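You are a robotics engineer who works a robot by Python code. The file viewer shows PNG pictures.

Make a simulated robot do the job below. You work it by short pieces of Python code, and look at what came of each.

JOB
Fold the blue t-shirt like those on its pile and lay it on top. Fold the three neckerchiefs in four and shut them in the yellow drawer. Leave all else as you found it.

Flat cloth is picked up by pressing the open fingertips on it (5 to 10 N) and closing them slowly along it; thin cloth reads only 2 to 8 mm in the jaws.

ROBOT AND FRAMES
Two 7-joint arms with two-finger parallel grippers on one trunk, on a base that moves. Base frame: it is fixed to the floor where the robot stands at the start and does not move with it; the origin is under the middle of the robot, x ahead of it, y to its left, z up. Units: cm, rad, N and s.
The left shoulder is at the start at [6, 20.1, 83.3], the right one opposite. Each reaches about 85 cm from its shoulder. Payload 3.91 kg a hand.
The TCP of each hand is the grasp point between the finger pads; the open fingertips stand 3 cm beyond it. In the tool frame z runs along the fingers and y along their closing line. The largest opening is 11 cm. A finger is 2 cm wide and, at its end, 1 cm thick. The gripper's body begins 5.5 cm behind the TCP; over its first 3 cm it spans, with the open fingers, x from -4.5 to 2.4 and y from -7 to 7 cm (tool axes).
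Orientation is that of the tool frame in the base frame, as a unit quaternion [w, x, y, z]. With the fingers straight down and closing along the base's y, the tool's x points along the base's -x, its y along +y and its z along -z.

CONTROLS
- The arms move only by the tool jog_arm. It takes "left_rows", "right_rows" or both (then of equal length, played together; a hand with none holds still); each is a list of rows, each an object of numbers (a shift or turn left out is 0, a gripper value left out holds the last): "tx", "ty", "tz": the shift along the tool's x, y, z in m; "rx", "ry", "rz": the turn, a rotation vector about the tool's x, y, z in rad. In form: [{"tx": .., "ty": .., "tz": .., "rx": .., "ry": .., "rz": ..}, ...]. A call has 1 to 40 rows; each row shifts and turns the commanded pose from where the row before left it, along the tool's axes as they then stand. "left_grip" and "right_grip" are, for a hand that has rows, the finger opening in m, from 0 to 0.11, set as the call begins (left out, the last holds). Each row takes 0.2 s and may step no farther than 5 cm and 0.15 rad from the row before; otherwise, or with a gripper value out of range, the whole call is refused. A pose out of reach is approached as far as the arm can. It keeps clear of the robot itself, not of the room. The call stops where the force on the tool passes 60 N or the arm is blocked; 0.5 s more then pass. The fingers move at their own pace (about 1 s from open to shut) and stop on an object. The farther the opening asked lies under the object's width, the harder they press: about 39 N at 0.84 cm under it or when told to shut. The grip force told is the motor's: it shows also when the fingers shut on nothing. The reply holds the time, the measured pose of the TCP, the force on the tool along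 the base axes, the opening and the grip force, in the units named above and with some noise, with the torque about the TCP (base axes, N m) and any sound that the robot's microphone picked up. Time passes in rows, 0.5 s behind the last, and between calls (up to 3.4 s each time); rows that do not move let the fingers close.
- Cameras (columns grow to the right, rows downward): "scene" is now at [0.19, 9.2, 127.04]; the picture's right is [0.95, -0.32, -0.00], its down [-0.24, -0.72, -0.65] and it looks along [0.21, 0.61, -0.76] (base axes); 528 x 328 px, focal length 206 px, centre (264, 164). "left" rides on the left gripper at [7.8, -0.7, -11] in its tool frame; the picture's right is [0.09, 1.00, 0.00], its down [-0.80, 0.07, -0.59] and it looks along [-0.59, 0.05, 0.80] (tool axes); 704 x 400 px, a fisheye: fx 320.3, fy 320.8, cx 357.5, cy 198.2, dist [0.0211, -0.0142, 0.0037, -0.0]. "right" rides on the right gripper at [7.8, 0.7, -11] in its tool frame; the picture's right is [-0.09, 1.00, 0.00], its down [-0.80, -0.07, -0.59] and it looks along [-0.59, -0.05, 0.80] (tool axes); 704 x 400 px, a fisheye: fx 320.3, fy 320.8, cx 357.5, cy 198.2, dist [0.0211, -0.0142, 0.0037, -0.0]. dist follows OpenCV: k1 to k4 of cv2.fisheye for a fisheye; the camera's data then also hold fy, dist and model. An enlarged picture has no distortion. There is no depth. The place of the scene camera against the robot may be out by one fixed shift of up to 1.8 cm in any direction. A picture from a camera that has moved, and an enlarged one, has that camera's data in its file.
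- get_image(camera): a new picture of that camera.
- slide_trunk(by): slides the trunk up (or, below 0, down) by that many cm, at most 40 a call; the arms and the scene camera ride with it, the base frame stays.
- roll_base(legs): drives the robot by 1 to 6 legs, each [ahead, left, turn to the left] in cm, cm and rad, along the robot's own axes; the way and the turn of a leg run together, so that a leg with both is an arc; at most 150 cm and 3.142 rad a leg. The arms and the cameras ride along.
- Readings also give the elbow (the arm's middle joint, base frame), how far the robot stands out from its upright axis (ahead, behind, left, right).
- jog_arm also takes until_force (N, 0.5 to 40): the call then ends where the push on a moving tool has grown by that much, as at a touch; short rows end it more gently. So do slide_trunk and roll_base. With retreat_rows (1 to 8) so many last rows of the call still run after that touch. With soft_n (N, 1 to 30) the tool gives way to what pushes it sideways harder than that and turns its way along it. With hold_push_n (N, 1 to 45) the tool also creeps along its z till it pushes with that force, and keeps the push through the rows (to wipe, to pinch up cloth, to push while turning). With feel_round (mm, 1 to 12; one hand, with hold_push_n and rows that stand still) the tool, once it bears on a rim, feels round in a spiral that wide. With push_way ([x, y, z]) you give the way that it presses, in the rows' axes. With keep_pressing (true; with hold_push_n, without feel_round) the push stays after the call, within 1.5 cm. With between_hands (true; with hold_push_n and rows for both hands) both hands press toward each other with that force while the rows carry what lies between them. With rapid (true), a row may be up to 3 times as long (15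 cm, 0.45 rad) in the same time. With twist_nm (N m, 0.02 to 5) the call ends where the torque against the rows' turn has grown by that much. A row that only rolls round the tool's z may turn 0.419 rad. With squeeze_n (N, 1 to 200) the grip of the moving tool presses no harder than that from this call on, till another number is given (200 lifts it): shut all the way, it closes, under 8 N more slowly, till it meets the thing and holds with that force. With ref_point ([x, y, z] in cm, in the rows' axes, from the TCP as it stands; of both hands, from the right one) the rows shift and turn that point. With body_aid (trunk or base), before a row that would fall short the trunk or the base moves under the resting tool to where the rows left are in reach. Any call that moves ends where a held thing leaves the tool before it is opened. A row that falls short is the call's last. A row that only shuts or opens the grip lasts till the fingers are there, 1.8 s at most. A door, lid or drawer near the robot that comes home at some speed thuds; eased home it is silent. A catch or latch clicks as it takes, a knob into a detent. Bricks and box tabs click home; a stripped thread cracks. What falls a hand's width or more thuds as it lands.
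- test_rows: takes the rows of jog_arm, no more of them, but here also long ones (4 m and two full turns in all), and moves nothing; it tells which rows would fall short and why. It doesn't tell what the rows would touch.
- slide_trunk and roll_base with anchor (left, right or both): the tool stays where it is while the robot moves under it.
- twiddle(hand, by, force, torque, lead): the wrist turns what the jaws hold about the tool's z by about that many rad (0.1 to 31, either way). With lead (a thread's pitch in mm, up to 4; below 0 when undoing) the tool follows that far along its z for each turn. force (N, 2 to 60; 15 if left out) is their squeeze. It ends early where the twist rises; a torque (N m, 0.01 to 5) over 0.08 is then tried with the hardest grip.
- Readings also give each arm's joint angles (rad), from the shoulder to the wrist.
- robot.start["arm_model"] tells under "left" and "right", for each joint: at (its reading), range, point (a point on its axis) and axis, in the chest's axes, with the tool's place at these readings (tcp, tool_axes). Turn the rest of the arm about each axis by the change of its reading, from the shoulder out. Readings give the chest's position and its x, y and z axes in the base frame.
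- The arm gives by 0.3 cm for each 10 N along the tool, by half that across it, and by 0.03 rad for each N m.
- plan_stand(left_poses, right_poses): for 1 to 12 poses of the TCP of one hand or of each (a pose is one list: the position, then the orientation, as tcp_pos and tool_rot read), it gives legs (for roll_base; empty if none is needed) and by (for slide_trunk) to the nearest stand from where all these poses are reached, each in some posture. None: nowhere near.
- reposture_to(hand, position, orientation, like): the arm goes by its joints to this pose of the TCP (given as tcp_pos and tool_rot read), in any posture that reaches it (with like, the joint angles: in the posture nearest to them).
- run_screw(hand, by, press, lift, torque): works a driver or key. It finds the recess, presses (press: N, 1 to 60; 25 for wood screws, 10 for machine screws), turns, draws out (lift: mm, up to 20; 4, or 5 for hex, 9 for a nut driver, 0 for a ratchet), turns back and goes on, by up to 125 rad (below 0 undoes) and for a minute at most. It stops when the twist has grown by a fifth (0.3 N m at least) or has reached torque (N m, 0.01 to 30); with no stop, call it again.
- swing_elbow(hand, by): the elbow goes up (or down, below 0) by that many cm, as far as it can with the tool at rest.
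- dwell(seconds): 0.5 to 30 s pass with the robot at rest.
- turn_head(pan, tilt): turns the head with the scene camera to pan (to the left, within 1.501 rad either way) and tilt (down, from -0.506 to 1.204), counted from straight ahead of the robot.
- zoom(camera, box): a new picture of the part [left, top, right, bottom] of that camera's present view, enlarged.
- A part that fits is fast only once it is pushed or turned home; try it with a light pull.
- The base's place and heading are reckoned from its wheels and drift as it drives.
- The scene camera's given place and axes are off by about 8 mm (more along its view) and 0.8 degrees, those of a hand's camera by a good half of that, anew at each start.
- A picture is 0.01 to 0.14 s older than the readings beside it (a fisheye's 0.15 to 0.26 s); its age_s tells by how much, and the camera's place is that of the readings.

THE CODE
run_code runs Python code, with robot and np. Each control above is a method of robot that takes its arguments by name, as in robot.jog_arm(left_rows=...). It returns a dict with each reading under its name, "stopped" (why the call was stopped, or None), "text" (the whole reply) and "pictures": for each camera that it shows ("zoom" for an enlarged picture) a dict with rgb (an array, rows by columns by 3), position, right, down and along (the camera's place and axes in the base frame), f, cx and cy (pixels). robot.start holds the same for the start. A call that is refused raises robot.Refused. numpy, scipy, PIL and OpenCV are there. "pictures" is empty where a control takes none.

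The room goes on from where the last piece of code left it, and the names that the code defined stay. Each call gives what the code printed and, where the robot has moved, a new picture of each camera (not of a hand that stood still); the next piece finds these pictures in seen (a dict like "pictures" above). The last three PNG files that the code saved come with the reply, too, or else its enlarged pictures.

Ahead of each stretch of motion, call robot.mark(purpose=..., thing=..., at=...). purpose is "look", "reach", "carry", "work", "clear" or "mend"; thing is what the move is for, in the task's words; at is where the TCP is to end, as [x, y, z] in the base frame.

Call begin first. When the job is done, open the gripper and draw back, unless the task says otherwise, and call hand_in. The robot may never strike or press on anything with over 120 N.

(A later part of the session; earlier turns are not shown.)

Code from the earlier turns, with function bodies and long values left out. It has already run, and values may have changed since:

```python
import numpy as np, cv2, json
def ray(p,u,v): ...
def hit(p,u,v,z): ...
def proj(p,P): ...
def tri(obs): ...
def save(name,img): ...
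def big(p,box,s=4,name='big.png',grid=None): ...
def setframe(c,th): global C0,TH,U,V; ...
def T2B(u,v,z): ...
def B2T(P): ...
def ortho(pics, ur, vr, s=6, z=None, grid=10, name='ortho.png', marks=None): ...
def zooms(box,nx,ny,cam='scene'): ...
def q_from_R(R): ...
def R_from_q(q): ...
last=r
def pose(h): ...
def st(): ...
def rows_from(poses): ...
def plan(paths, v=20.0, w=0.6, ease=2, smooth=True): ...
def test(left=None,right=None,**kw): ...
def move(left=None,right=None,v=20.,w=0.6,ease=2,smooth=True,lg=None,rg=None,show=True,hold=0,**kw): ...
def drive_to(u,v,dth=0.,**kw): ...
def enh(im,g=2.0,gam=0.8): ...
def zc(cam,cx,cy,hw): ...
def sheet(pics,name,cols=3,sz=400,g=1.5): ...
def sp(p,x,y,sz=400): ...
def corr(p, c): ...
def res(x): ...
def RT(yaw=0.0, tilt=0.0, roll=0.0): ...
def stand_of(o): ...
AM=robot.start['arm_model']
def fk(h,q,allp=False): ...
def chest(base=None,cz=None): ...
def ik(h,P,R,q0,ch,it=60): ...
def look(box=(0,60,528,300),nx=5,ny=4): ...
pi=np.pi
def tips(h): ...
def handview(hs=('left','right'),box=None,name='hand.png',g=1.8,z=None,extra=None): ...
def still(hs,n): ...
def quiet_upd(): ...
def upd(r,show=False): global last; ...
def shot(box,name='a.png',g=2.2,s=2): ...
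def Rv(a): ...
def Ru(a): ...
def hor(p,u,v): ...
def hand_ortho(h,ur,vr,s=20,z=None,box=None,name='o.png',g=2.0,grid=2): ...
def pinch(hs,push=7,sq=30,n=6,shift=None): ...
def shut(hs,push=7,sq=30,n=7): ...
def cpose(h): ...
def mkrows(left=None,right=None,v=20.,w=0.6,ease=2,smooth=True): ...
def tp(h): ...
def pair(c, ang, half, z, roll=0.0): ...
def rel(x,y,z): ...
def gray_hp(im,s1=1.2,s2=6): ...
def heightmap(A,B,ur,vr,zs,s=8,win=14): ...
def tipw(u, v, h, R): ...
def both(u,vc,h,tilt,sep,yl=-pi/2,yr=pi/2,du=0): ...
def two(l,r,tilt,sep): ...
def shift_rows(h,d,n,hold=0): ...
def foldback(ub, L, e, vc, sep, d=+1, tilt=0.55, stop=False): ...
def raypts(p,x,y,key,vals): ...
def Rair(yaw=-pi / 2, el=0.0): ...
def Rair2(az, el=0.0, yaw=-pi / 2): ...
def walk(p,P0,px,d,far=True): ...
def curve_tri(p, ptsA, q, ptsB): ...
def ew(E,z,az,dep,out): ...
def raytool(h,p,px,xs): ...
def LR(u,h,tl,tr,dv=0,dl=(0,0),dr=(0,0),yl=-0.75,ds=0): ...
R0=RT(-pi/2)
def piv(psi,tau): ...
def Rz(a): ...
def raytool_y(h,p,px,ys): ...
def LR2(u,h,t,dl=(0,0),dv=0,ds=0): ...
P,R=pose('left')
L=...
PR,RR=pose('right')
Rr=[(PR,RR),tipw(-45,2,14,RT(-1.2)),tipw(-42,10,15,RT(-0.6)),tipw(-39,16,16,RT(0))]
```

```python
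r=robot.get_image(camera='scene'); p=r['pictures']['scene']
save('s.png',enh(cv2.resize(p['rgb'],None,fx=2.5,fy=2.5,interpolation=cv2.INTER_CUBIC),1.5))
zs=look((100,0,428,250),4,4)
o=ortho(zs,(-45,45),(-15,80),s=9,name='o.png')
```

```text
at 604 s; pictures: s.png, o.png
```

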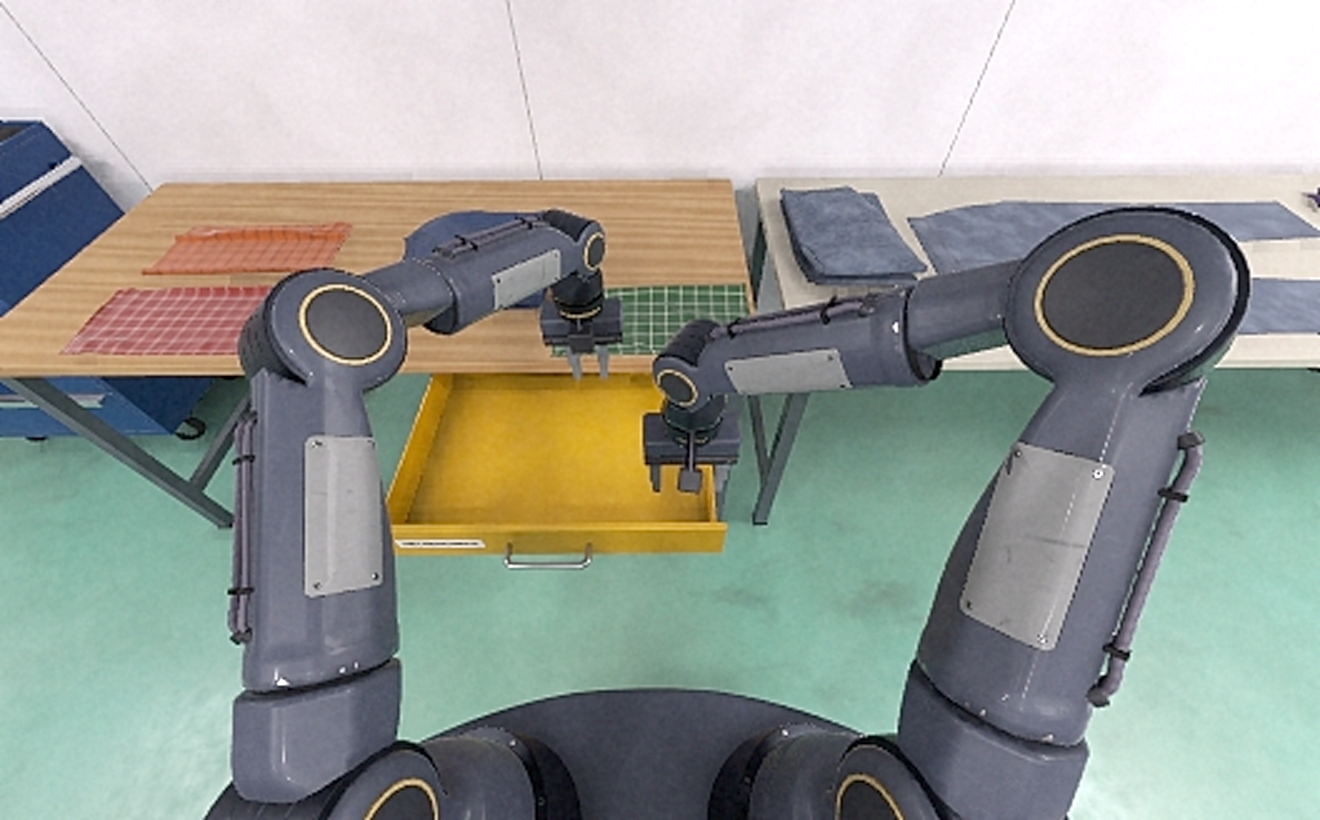

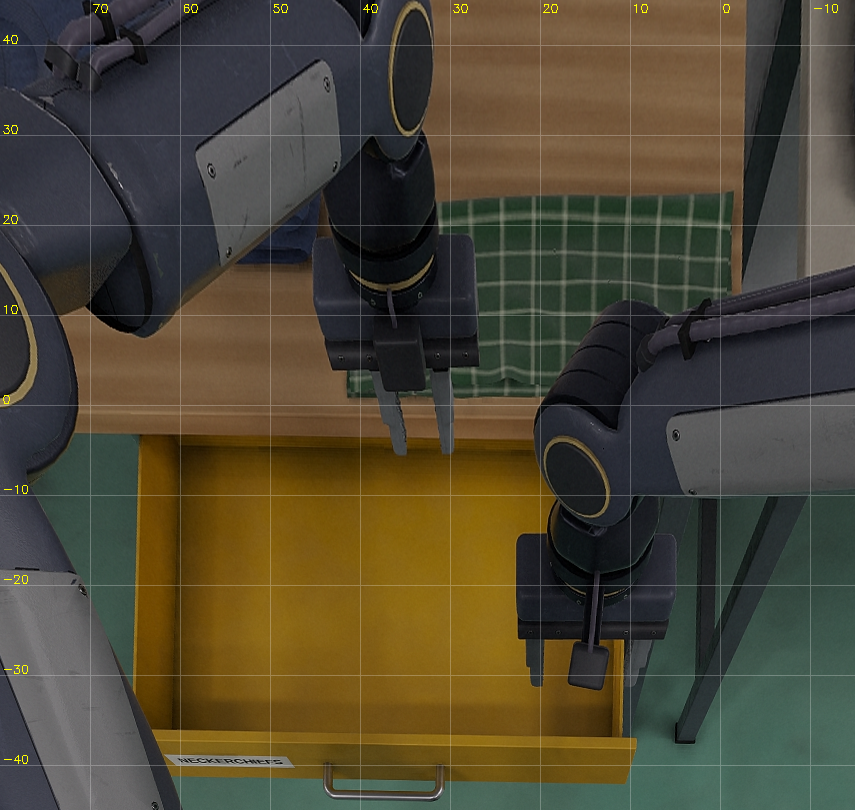

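```python
print(last['stands out'], last['chest position'])
qL=np.array(last['left_joint angles']); qR=np.array(last['right_joint angles'])
print(AM['left']['range'])
def duo(c,ang,half,h,t=0.,rollL=0.,rollR=0.):
    # c centre (u,v); ang: turn of the pair (0: left far / right near; pi/2: side by side); t: tilt, fingers toward +u
    d=np.array([np.cos(ang),np.sin(ang)])
    RL=Rv(t)@RT(-pi+ang,rollL); RR=Rv(t)@RT(ang,rollR)
    a=np.array(c)+half*d; b=np.array(c)-half*d
    return tipw(a[0],a[1],h,RL),tipw(b[0],b[1],h,RR)
def chk(seq,base,qL,qR):
    for L,Rr in seq:
        qL,e1,a1=ik('left',L[0],L[1],qL,chest(base)); qR,e2,a2=ik('right',Rr[0],Rr[1],qR,chest(base))
        print(B2T(L[0]).round(1),round(e1,2),round(a1,3),qL.round(2),'|',B2T(Rr[0]).round(1),round(e2,2),round(a2,3),qR.round(2))
    return qL,qR
for base in [(-42,14),(-42,20)]:
    print(base)
    a,b=chk([duo((13.2,20.6),0,9.6,10),duo((13.2,20.6),0,9.6,0),duo((13.2,20.6),0,9.6,23),duo((14,21.5),pi/4,9.6,23),duo((16,22),pi/2,9.6,23)],base,qL,qR)
    chk([duo((-4,22.5),pi/2,9.6,23),duo((-3,22.5),pi/2,9.6,6),duo((-12,22.5),pi/2,9.6,-3,0.2),duo((-22,22.5),pi/2,9.6,-12.5,0.4)],(-62,22),a,b)
```

```text
[72.0, 29.0, 32.0, 34.0] [-30.01, 33.22, 113.18]
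[[-2.25147, 2.25147], [-1.46608, 2.05949], [-2.56563, 2.56563], [0.03491, 2.6529], [-2.86234, 2.86234], [-2.00713, 2.00713], [-3.00197, 3.00197]]
(-42, 14)
[22.8 20.6 93.1] 0.0 0.0 [-0.09  1.3   0.35  0.76 -0.72  1.27 -2.66] | [ 3.6 20.6 93.1] 0.0 0.0 [-0.3   1.1   0.41  1.49 -0.83  0.99  1.14]
[22.8 20.6 83.1] 0.0 0.0 [-0.05  1.48  0.32  0.69 -0.75  1.14 -2.67] | [ 3.6 20.6 83.1] 0.02 0.0 [-0.29  1.3   0.32  1.44 -0.93  0.82  1.19]
[ 22.8  20.6 106.1] 0.0 0.0 [-0.17  1.16  0.39  0.62 -0.68  1.54 -2.71] | [  3.6  20.6 106.1] 0.0 0.0 [-0.33  0.9   0.52  1.4  -0.7   1.27  1.06]
[ 20.8  28.3 106.1] 0.02 0.0 [-0.05  0.98  0.29  0.89 -0.58  1.41 -2.  ] | [  7.2  14.7 106.1] 0.0 0.0 [-0.12  0.9   0.66  1.39 -0.82  1.33  0.19]
[ 16.   31.6 106.1] 0.0 0.0 [-0.05  0.79  0.15  1.19 -0.48  1.26 -1.24] | [ 16.   12.4 106.1] 0.0 0.0 [-0.07  1.09  0.76  1.01 -0.95  1.51 -0.79]
[ -4.   32.1 106.1] 0.01 0.0 [-0.18  0.86  0.16  1.14 -0.48  1.28 -1.11] | [ -4.   12.9 106.1] 0.01 0.0 [ 0.09  0.99  0.77  1.13 -0.94  1.47 -0.88]
[-3.  32.1 89.1] 0.0 0.0 [-0.1   1.14  0.1   1.17 -0.55  0.96 -1.08] | [-3.  12.9 89.1] 0.0 0.0 [ 0.16  1.25  0.65  1.16 -1.09  1.18 -0.83]
[-12.6  32.1  80. ] 0.01 0.0 [-0.31  1.16 -0.25  1.71 -0.78  0.22 -0.62] | [-12.6  12.9  80. ] 0.0 0.0 [ 0.14  1.2   0.38  1.7  -1.57  0.69 -0.18]
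[-23.2  32.1  70.4] 0.0 0.0 [-0.89  1.78 -0.7   1.97 -0.3  -0.61 -0.37] | [-23.2  12.9  70.4] 0.0 0.0 [ 0.21  1.5   0.26  1.96 -2.55  0.92  0.73]
(-42, 20)
[22.8 20.6 93.1] 0.0 0.0 [-0.2   1.4   0.36  0.61 -0.71  1.33 -2.62] | [ 3.6 20.6 93.1] 0.0 0.0 [-0.18  1.    0.4   1.62 -0.85  0.93  1.08]
[22.8 20.6 83.1] 0.0 0.0 [-0.16  1.59  0.34  0.53 -0.74  1.21 -2.64] | [ 3.6 20.6 83.1] 0.02 0.0 [-0.18  1.21  0.29  1.58 -0.97  0.75  1.16]
[ 22.8  20.6 106.1] 0.01 0.0 [-0.29  1.28  0.38  0.44 -0.68  1.61 -2.68] | [  3.6  20.6 106.1] 0.0 0.0 [-0.2   0.79  0.52  1.54 -0.69  1.22  0.98]
[ 20.8  28.3 106.1] 0.0 0.0 [-0.15  1.05  0.3   0.82 -0.6   1.44 -1.91] | [  7.2  14.7 106.1] 0.0 0.0 [ 0.01  0.81  0.67  1.49 -0.8   1.3   0.1 ]
[ 16.   31.6 106.1] 0.0 0.0 [-0.14  0.85  0.18  1.16 -0.49  1.28 -1.13] | [ 16.   12.4 106.1] 0.02 0.0 [ 0.06  1.01  0.76  1.11 -0.94  1.48 -0.86]
[ -4.   32.1 106.1] 0.02 0.0 [-0.17  0.86  0.18  1.14 -0.49  1.29 -1.11] | [ -4.   12.9 106.1] 0.02 0.0 [ 0.09  0.99  0.76  1.13 -0.94  1.47 -0.88]
[-3.  32.1 89.1] 0.0 0.0 [-0.09  1.14  0.12  1.17 -0.56  0.96 -1.07] | [-3.  12.9 89.1] 0.0 0.0 [ 0.15  1.25  0.64  1.16 -1.08  1.18 -0.84]
[-12.6  32.1  80. ] 0.01 0.0 [-0.31  1.16 -0.24  1.71 -0.8   0.22 -0.61] | [-12.6  12.9  80. ] 0.0 0.0 [ 0.14  1.2   0.37  1.7  -1.56  0.68 -0.18]
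[-23.2  32.1  70.4] 0.0 0.0 [-0.9   1.79 -0.71  1.97 -0.31 -0.61 -0.35] | [-23.2  12.9  70.4] 0.01 0.0 [ 0.2   1.5   0.25  1.96 -2.55  0.92  0.74]
at 604 s; pictures: none, as the robot has not moved
```

```python
robot.mark(purpose='reach',thing='green neckerchief',at=[float(x) for x in T2B(22.8,20.6,83.2)])
drive_to(-42,15,-0.013)
iL=hand_ortho('left',(10,32),(5,38),s=22,z=80.2,name='o.png')
iR=hand_ortho('right',(-6,16),(5,38),s=22,z=80.2,name='o.png')
save('h.png',np.hstack([iL,iR]))
zs=look((140,40,420,250),4,3)
o=ortho(zs,(-10,35),(-10,55),s=14,name='o2.png',grid=5)
```

```text
leg [39.489 -6.588 -0.   ]
  > stops so far: 1
t=606.6 base(u,v)=[-42.1  15. ] head=-0.018 chest z=113.2
  left uvz [20.4 22.4 99.9] z-ax [ 0. -0. -1.] y-ax [ 0.02 -1.    0.  ] w 2.98 gf 0.1 F [0.3, -0.1, 0.0] q [-0.066, 1.073, 0.37, 0.983, -0.691, 1.293, -2.585]
  right uvz [ 0.4  8.5 99.1] z-ax [-0.  0. -1.] y-ax [0.01 1.   0.  ] w 7.0 gf 0.1 F [0.3, 0.1, 0.3] q [-0.072, 0.728, 0.461, 1.84, -0.773, 0.963, 1.002]
at 607 s; pictures: scene, right, left, h.png, o2.png
```

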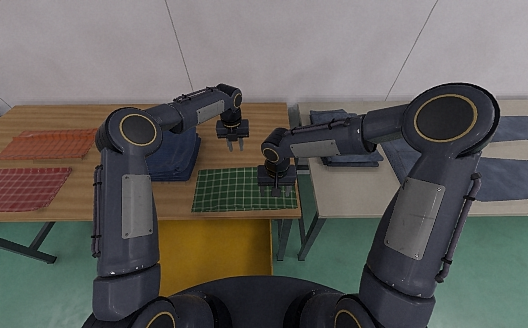

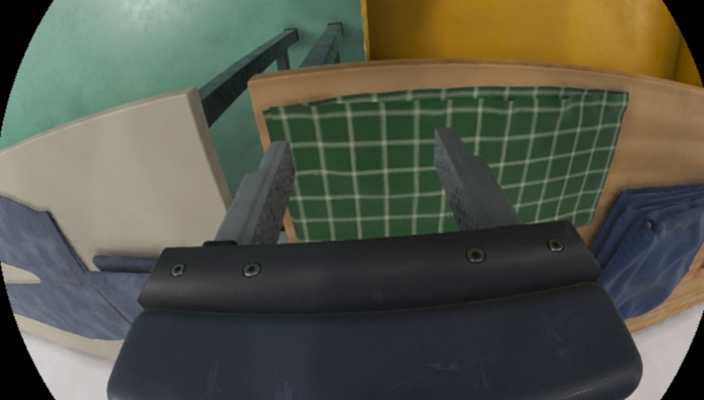

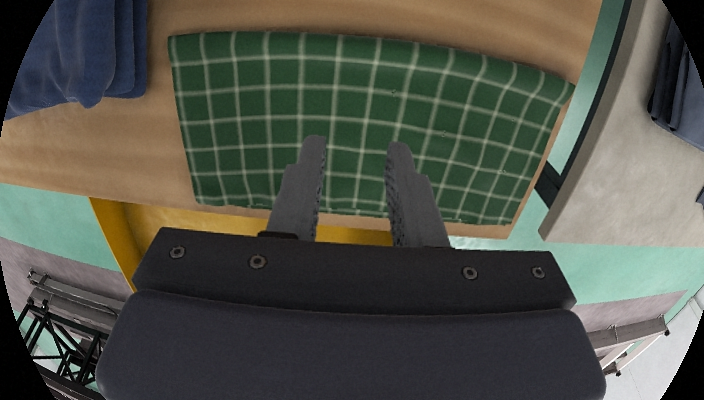

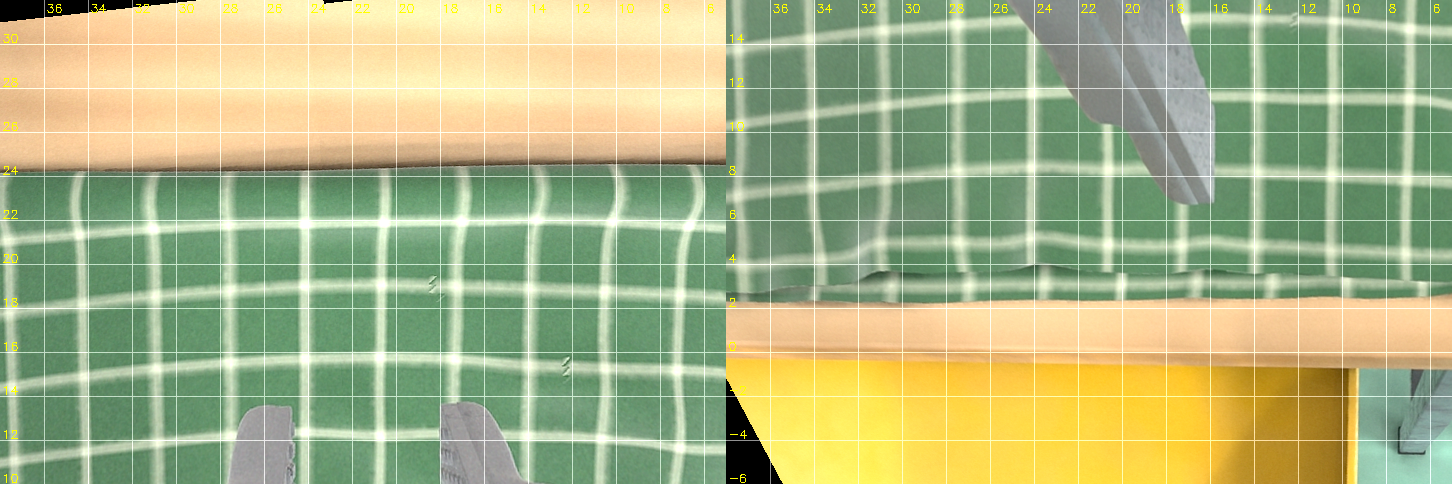

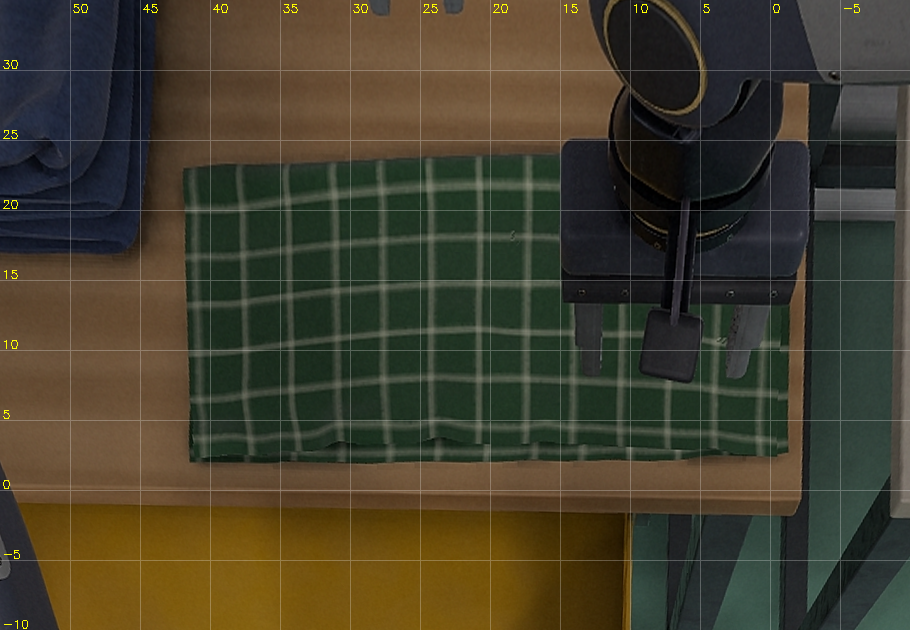

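```python
RLg=RT(-pi-0.015,0.0); RRg=RT(-0.015,0.04)
Lw=[tipw(22.5,20.6,7,RLg),tipw(22.9,20.3,1.0,RLg)]
Rw=[tipw(3.2,18.5,7,RRg),tipw(3.65,20.15,1.0,RRg)]
o=test(Lw,Rw)
if 'short' not in o['text'].split('\n')[0] or True:
    pass
```

```text
TEST(5 rows): every row is in reach
at 607 s; pictures: scene
```

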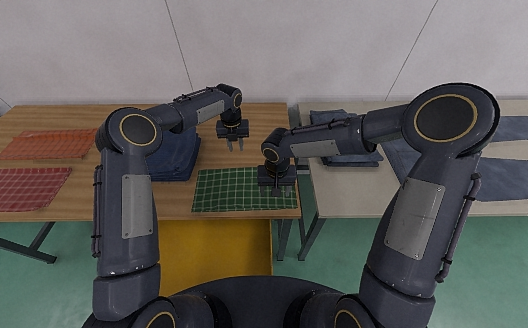

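```python
move(Lw,Rw,v=16,lg=6,rg=6)
handview(('left','right'),box=[220,40,500,260],z=80.2,name='hand.png')
```

```text
> stops so far: 1
t=609.6 base(u,v)=[-42.1  15. ] head=-0.018 chest z=113.2
  left uvz [22.8 20.3 84.2] z-ax [-0. -0. -1.] y-ax [-0.01 -1.    0.  ] w 5.97 gf 0.1 F [0.0, 0.3, 0.1] q [-0.052, 1.433, 0.314, 0.756, -0.742, 1.129, -2.644]
  right uvz [ 3.6 20.2 84.1] z-ax [ 0.04 -0.   -1.  ] y-ax [0.02 1.   0.  ] w 6.0 gf 0.1 F [0.0, 0.3, 0.5] q [-0.323, 1.244, 0.281, 1.518, -0.951, 0.768, 1.248]
at 610 s; pictures: scene, right, left, hand.png
```

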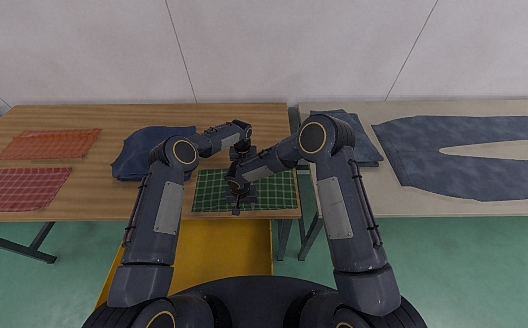

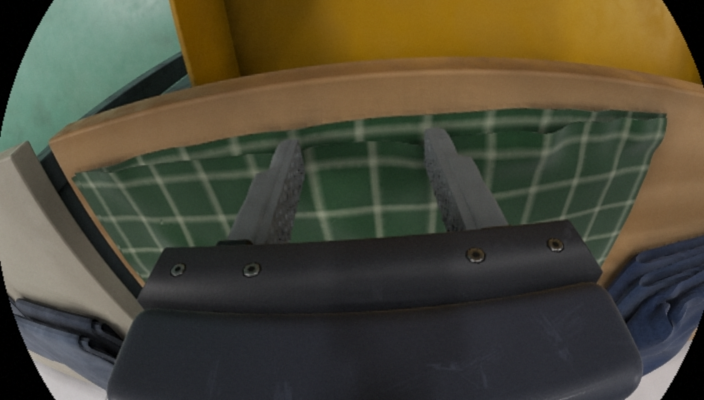

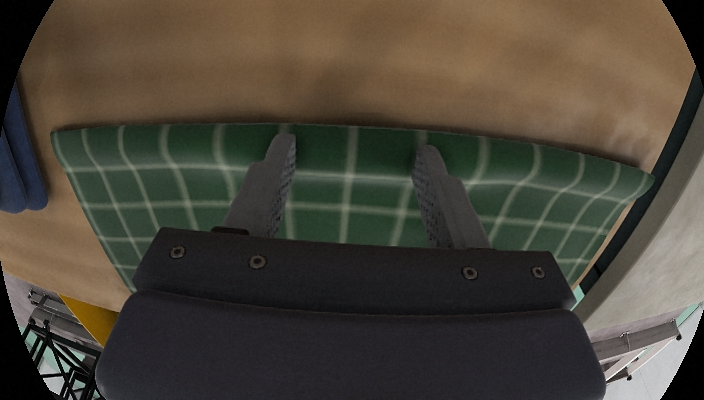

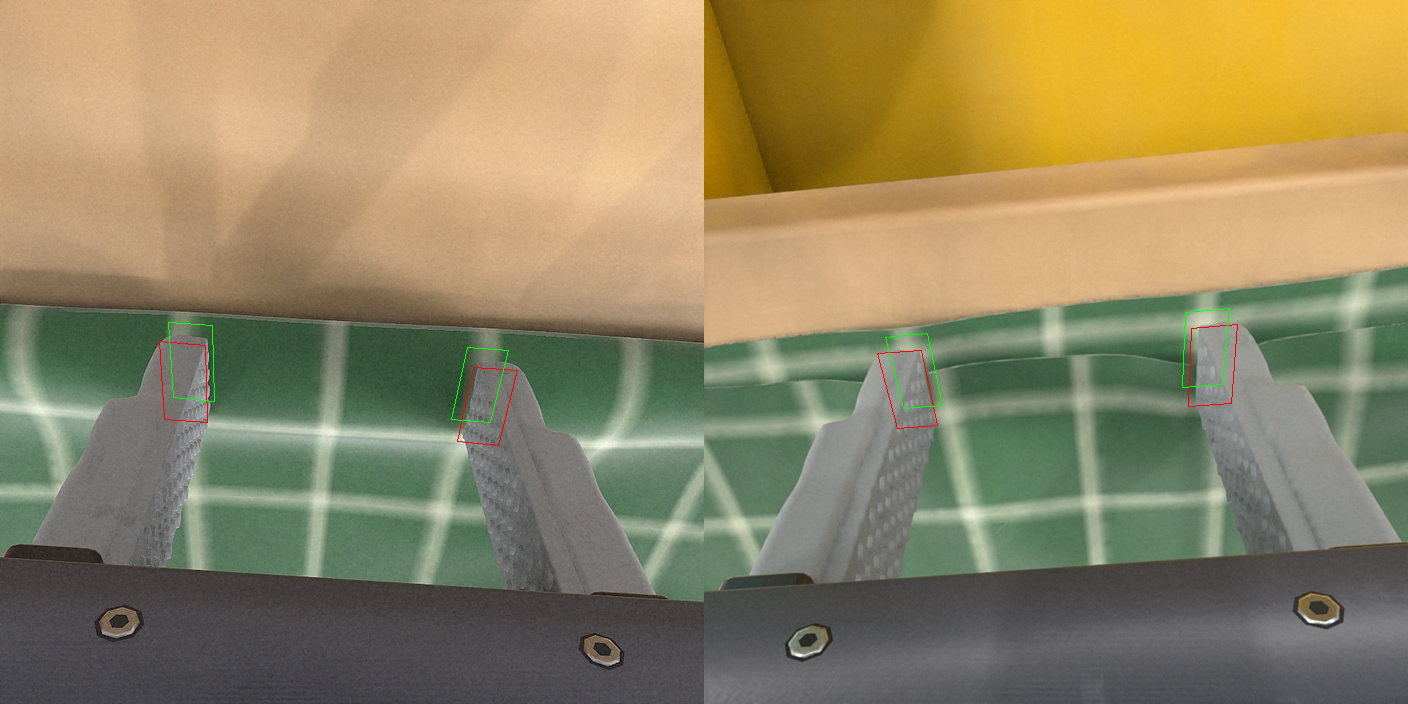

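```python
robot.mark(purpose='work',thing='green neckerchief',at=[float(x) for x in T2B(22.8,20.3,83.2)])
hs=('left','right')
pinch(hs,push=8,n=5)
handview(hs,box=[220,40,500,260],z=80.2,name='hand0.png')
```

```text
> stops so far: 1
t=610.9 base(u,v)=[-42.1  15. ] head=-0.018 chest z=113.2
  left uvz [22.9 20.3 83.2] z-ax [-0.  0. -1.] y-ax [-0.01 -1.   -0.  ] w 5.97 gf 0.0 F [-1.9, 0.3, 11.1] q [-0.051, 1.463, 0.311, 0.73, -0.745, 1.122, -2.651]
  right uvz [ 3.6 20.2 83.2] z-ax [ 0.04 -0.   -1.  ] y-ax [ 0.02  1.   -0.  ] w 6.0 gf 0.1 F [0.1, -1.1, 8.6] q [-0.325, 1.269, 0.269, 1.506, -0.96, 0.75, 1.251]
at 611 s; pictures: scene, right, left, hand0.png
```

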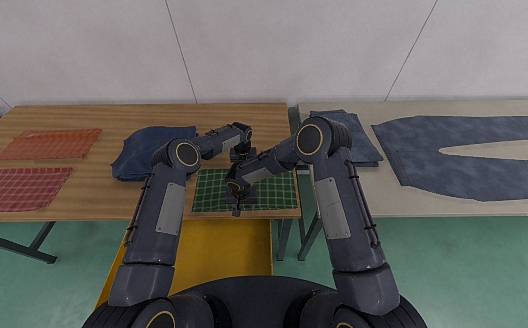

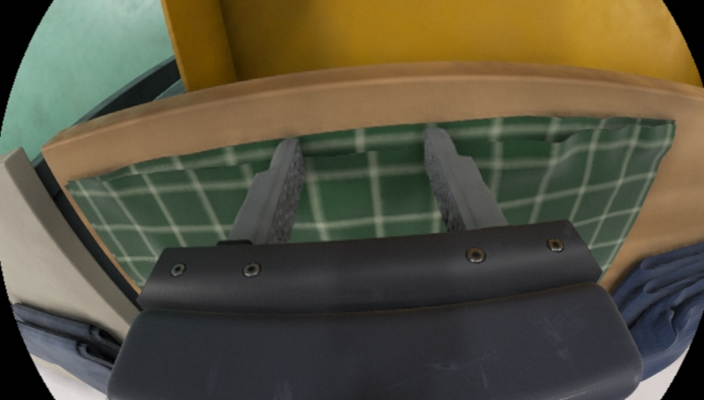

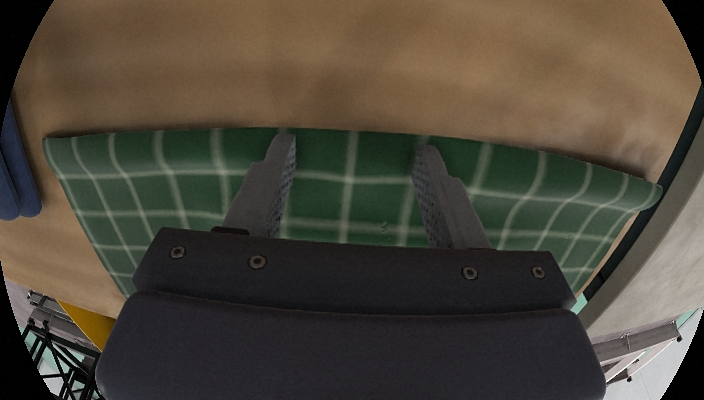

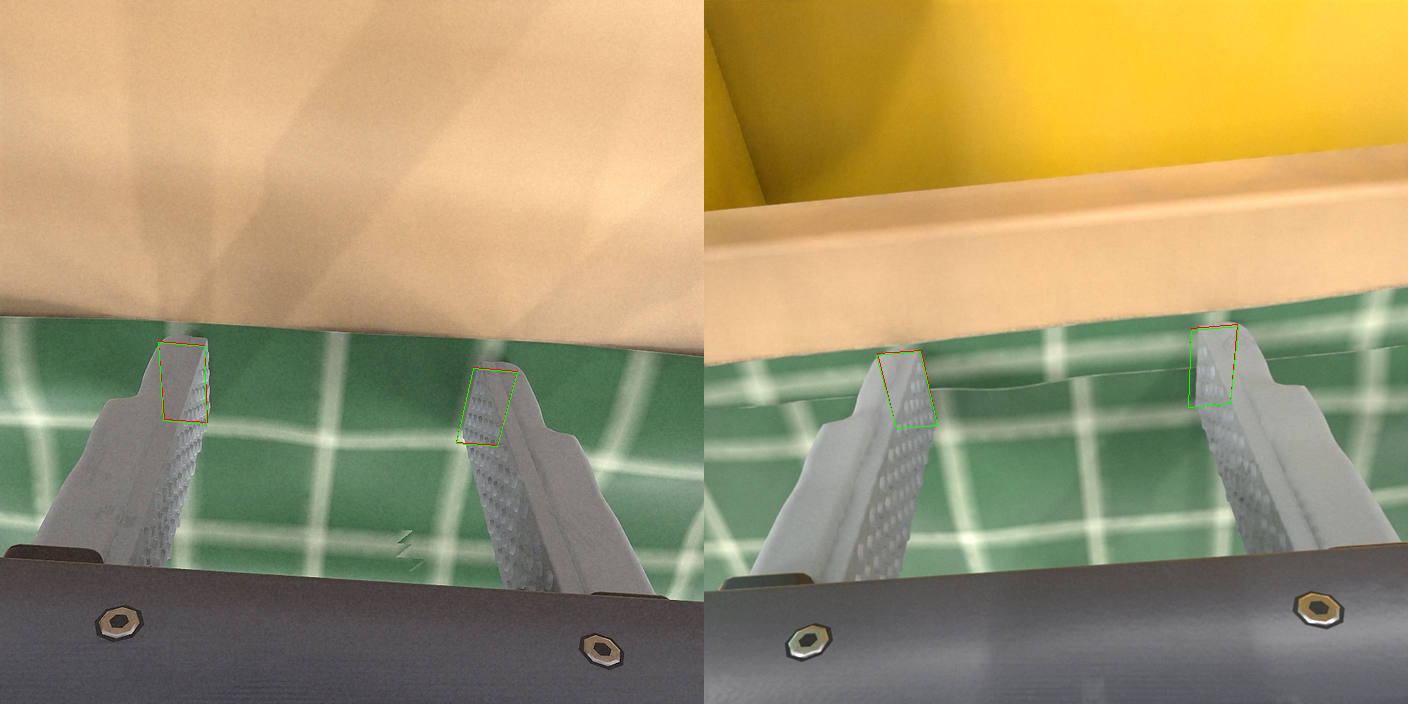

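```python
shut(hs,push=8,sq=7.5,n=9)
shut(hs,push=5,sq=30,n=3)
handview(hs,box=[220,40,500,260],name='hand0.png')
```

```text
> stops so far: 1
t=617.1 base(u,v)=[-42.1  15. ] head=-0.018 chest z=113.2
  left uvz [23.  20.3 83.2] z-ax [ 0. -0. -1.] y-ax [-0.01 -1.    0.  ] w 0.33 gf 7.8 F [0.0, -0.4, 7.7] q [-0.051, 1.459, 0.309, 0.735, -0.745, 1.117, -2.653]
  right uvz [ 3.6 20.2 83.2] z-ax [ 0.04  0.01 -1.  ] y-ax [0.01 1.   0.01] w 1.3 gf 7.7 F [0.5, 0.7, 7.3] q [-0.321, 1.265, 0.271, 1.508, -0.955, 0.747, 1.241]
  > stops so far: 1
t=618.2 base(u,v)=[-42.1  15. ] head=-0.018 chest z=113.2
  left uvz [22.9 20.3 83.2] z-ax [ 0. -0. -1.] y-ax [-0.01 -1.    0.  ] w 0.25 gf 38.6 F [0.9, -0.2, 3.6] q [-0.051, 1.454, 0.309, 0.744, -0.745, 1.112, -2.649]
  right uvz [ 3.7 20.3 83.3] z-ax [ 0.04  0.01 -1.  ] y-ax [0.01 1.   0.01] w 0.38 gf 33.4 F [1.5, 1.1, 9.3] q [-0.325, 1.262, 0.267, 1.51, -0.955, 0.745, 1.244]
at 618 s; pictures: scene, right, left, hand0.png
```

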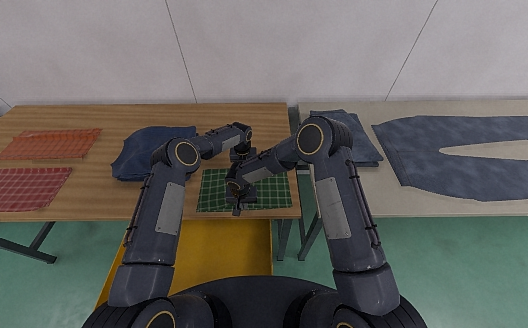

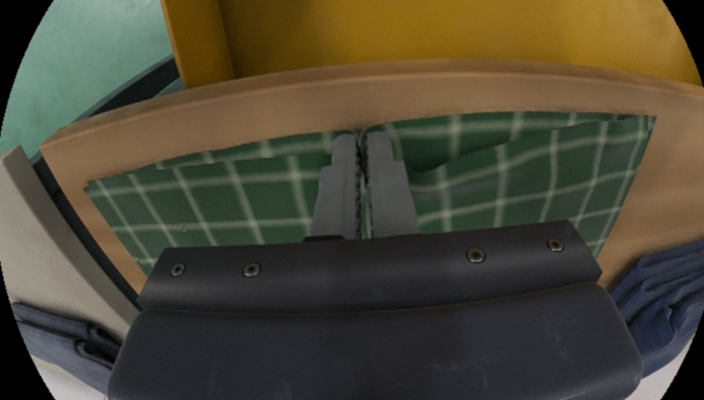

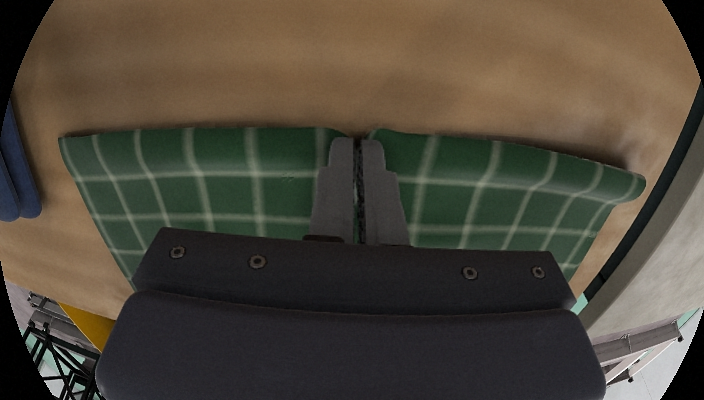

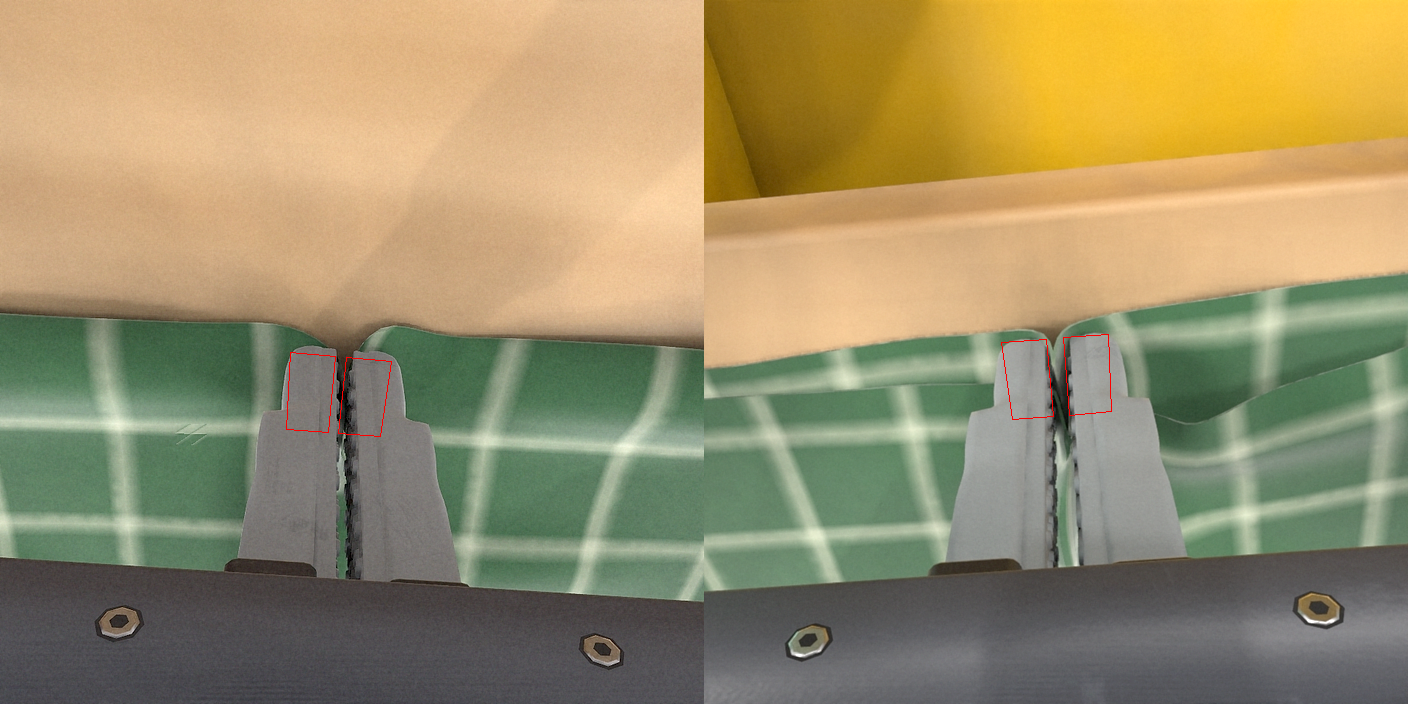

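```python
robot.mark(purpose='work',thing='green neckerchief',at=[float(x) for x in T2B(22.8,20.3,105.5)])
L1,R1=duo((13.3,20.3),-0.0,9.6,8,0,0,0.03); L2,R2=duo((13.3,20.3),0.0,9.6,22,0,0,0.0)
o=test([L1,L2],[R1,R2])
if 'every row is in reach' in o['text']:
    move([L1,L2],[R1,R2],v=10)
    shot((170,110,330,230),'a.png',g=2.2,s=1.5)
    handview(hs,box=[160,0,560,300],name='hand0.png')
```

```text
TEST(6 rows): every row is in reach
  > stops so far: 1
t=621.7 base(u,v)=[-42.1  15. ] head=-0.018 chest z=113.2
  left uvz [ 23.   20.2 105. ] z-ax [-0.01  0.01 -1.  ] y-ax [-0.   -1.   -0.01] w 0.25 gf 38.9 F [0.0, -0.2, 0.2] q [-0.173, 1.15, 0.358, 0.675, -0.66, 1.504, -2.683]
  right uvz [  3.6  20.3 105.2] z-ax [-0.   -0.01 -1.  ] y-ax [-0.    1.   -0.01] w 0.28 gf 29.9 F [0.5, -0.1, -0.3] q [-0.342, 0.892, 0.492, 1.433, -0.688, 1.243, 1.042]
at 624 s; pictures: scene, right, left, a.png, hand0.png
```

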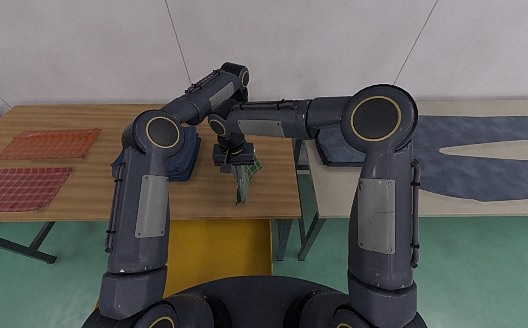

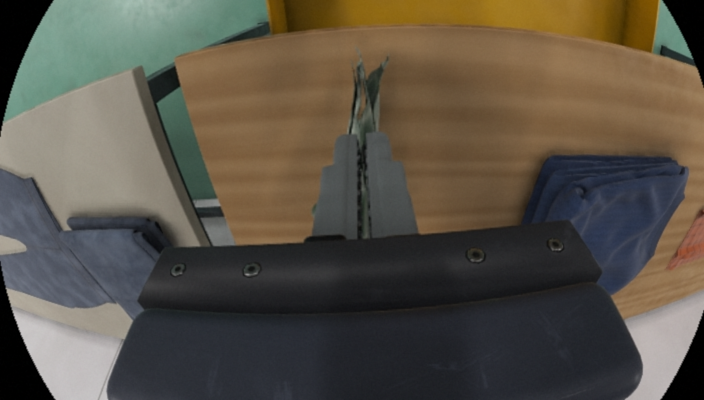

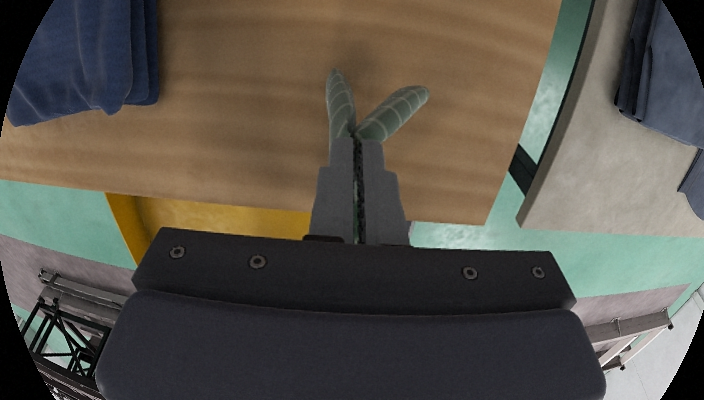

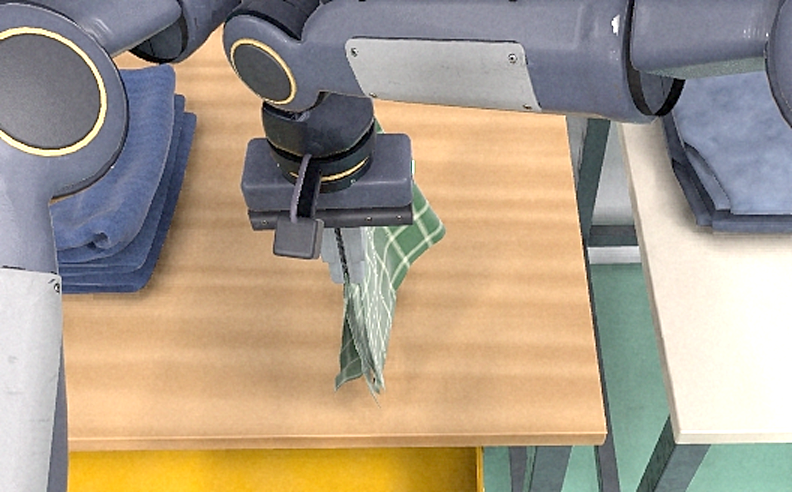

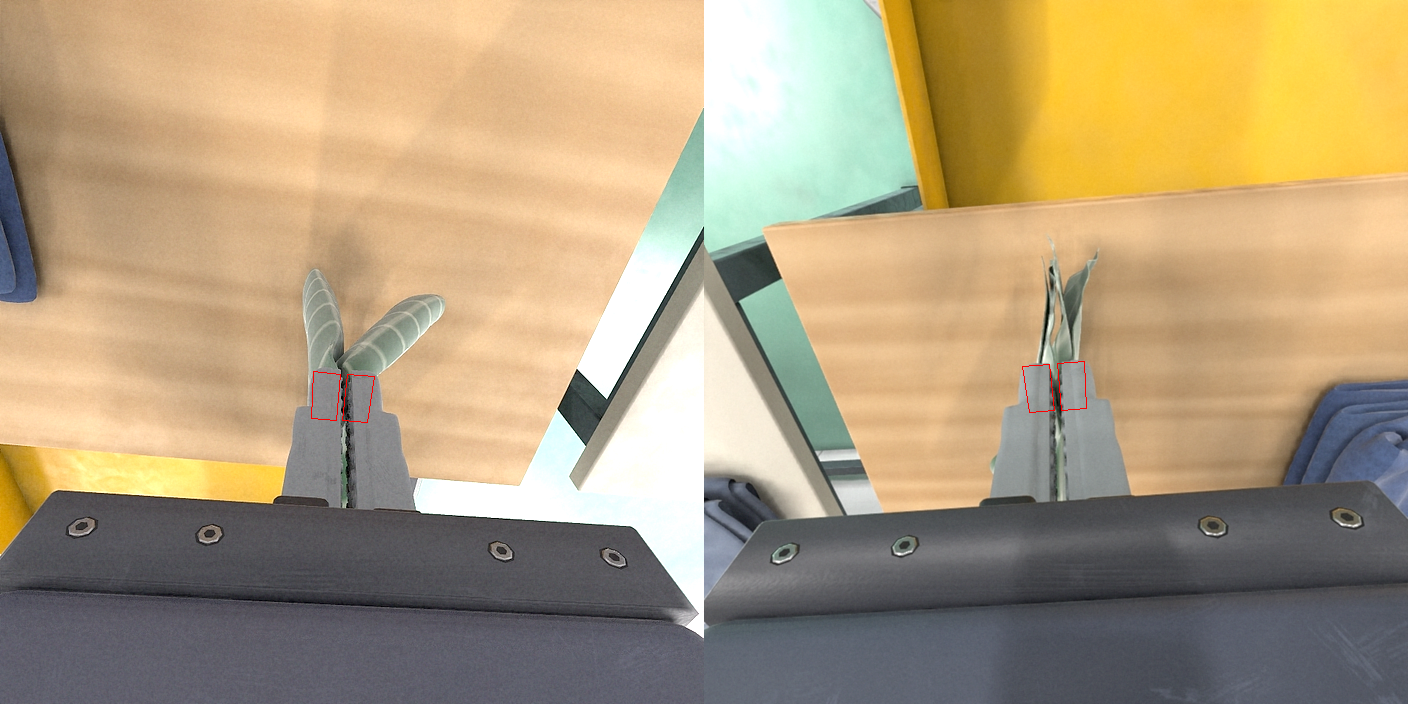

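```python
pS=shot((170,110,330,230),'a.png',g=2.2,s=1)
hv=handview(hs,box=[160,0,560,300],name='hand0.png')
print(pS['rgb'].shape,hv['left']['rgb'].shape)
qL=np.array(last['left_joint angles']); qR=np.array(last['right_joint angles'])
for base in [(-66,22),(-69,24)]:
    print(base)
    chk([duo((-10,26),0,9.6,22),duo((-9,25),pi/4,9.6,22),duo((-9,24.5),pi/2,9.6,22),duo((-3.5,24.5),pi/2,9.6,6),duo((-12,24.5),pi/2,9.6,-3,0.2),duo((-23,24.5),pi/2,9.6,-12.5,0.4),duo((-26,24.5),pi/2,9.6,-11.5,0.0)],base,qL,qR)
```

```text
(328, 528, 3) (704, 704, 3)
(-66, 22)
[ -0.4  26.  105.1] 0.01 0.0 [-0.23  1.25  0.36  0.49 -0.66  1.57 -2.72] | [-19.6  26.  105.1] 0.0 0.0 [-0.29  0.87  0.49  1.45 -0.69  1.23  1.01]
[ -2.2  31.8 105.1] 0.0 0.0 [-0.14  1.07  0.27  0.78 -0.58  1.44 -1.96] | [-15.8  18.2 105.1] 0.0 0.0 [-0.03  0.85  0.63  1.44 -0.8   1.29  0.11]
[ -9.   34.1 105.1] 0.0 0.0 [-0.15  0.82  0.14  1.23 -0.47  1.23 -1.13] | [ -9.   14.9 105.1] 0.0 0.0 [ 0.06  1.    0.74  1.17 -0.93  1.43 -0.83]
[-3.5 34.1 89.1] 0.0 0.0 [-0.06  1.21  0.1   0.99 -0.52  1.05 -1.18] | [-3.5 14.9 89.1] 0.0 0.0 [ 0.07  1.35  0.64  0.92 -1.05  1.25 -0.93]
[-12.6  34.1  80. ] 0.01 0.0 [-0.19  1.17 -0.17  1.57 -0.72  0.33 -0.8 ] | [-12.6  14.9  80. ] 0.0 0.0 [ 0.1   1.27  0.4   1.52 -1.43  0.73 -0.34]
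[-24.2  34.1  70.4] 0.0 0.0 [-0.74  1.71 -0.72  1.91 -0.35 -0.57 -0.47] | [-24.2  14.9  70.4] 0.0 0.0 [ 0.09  1.49  0.22  1.85 -2.44  0.82  0.72]
[-26.   34.1  71.6] 0.02 0.0 [-0.2   1.34 -0.22  1.78 -1.03  0.16 -0.4 ] | [-26.   14.9  71.6] 0.0 0.0 [-0.04  1.37  0.12  1.73 -1.45  0.48 -0.07]
(-69, 24)
[ -0.4  26.  105.1] 11.44 0.378 [-0.37  1.62  0.33  0.06 -0.7   1.9  -2.97] | [-19.6  26.  105.1] 0.0 0.0 [-0.24  0.89  0.48  1.37 -0.69  1.26  0.92]
[ -2.2  31.8 105.1] 0.0 0.0 [-0.18  1.25  0.32  0.46 -0.64  1.58 -2.01] | [-15.8  18.2 105.1] 0.0 0.0 [-0.    0.89  0.62  1.34 -0.81  1.32  0.01]
[ -9.   34.1 105.1] 0.0 0.0 [-0.14  0.94  0.23  1.04 -0.54  1.32 -1.11] | [ -9.   14.9 105.1] 0.01 0.0 [ 0.06  1.04  0.72  1.03 -0.93  1.47 -0.93]
[-3.5 34.1 89.1] 0.01 0.0 [-0.07  1.33  0.19  0.75 -0.58  1.18 -1.19] | [-3.5 14.9 89.1] 0.01 0.0 [ 0.05  1.41  0.64  0.73 -1.03  1.31 -1.06]
[-12.6  34.1  80. ] 0.01 0.0 [-0.14  1.22 -0.05  1.42 -0.79  0.46 -0.77] | [-12.6  14.9  80. ] 0.01 0.0 [ 0.14  1.29  0.42  1.41 -1.36  0.75 -0.49]
[-24.2  34.1  70.4] 0.01 0.0 [-0.78  1.73 -0.76  1.8  -0.5  -0.48 -0.28] | [-24.2  14.9  70.4] 0.0 0.0 [ 0.15  1.45  0.22  1.79 -2.41  0.74  0.62]
[-26.   34.1  71.6] 0.02 0.0 [-0.07  1.34 -0.01  1.66 -1.15  0.37 -0.38] | [-26.   14.9  71.6] 0.02 0.0 [ 0.03  1.36  0.13  1.65 -1.33  0.5  -0.28]
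at 624 s; pictures: a.png, hand0.png
```

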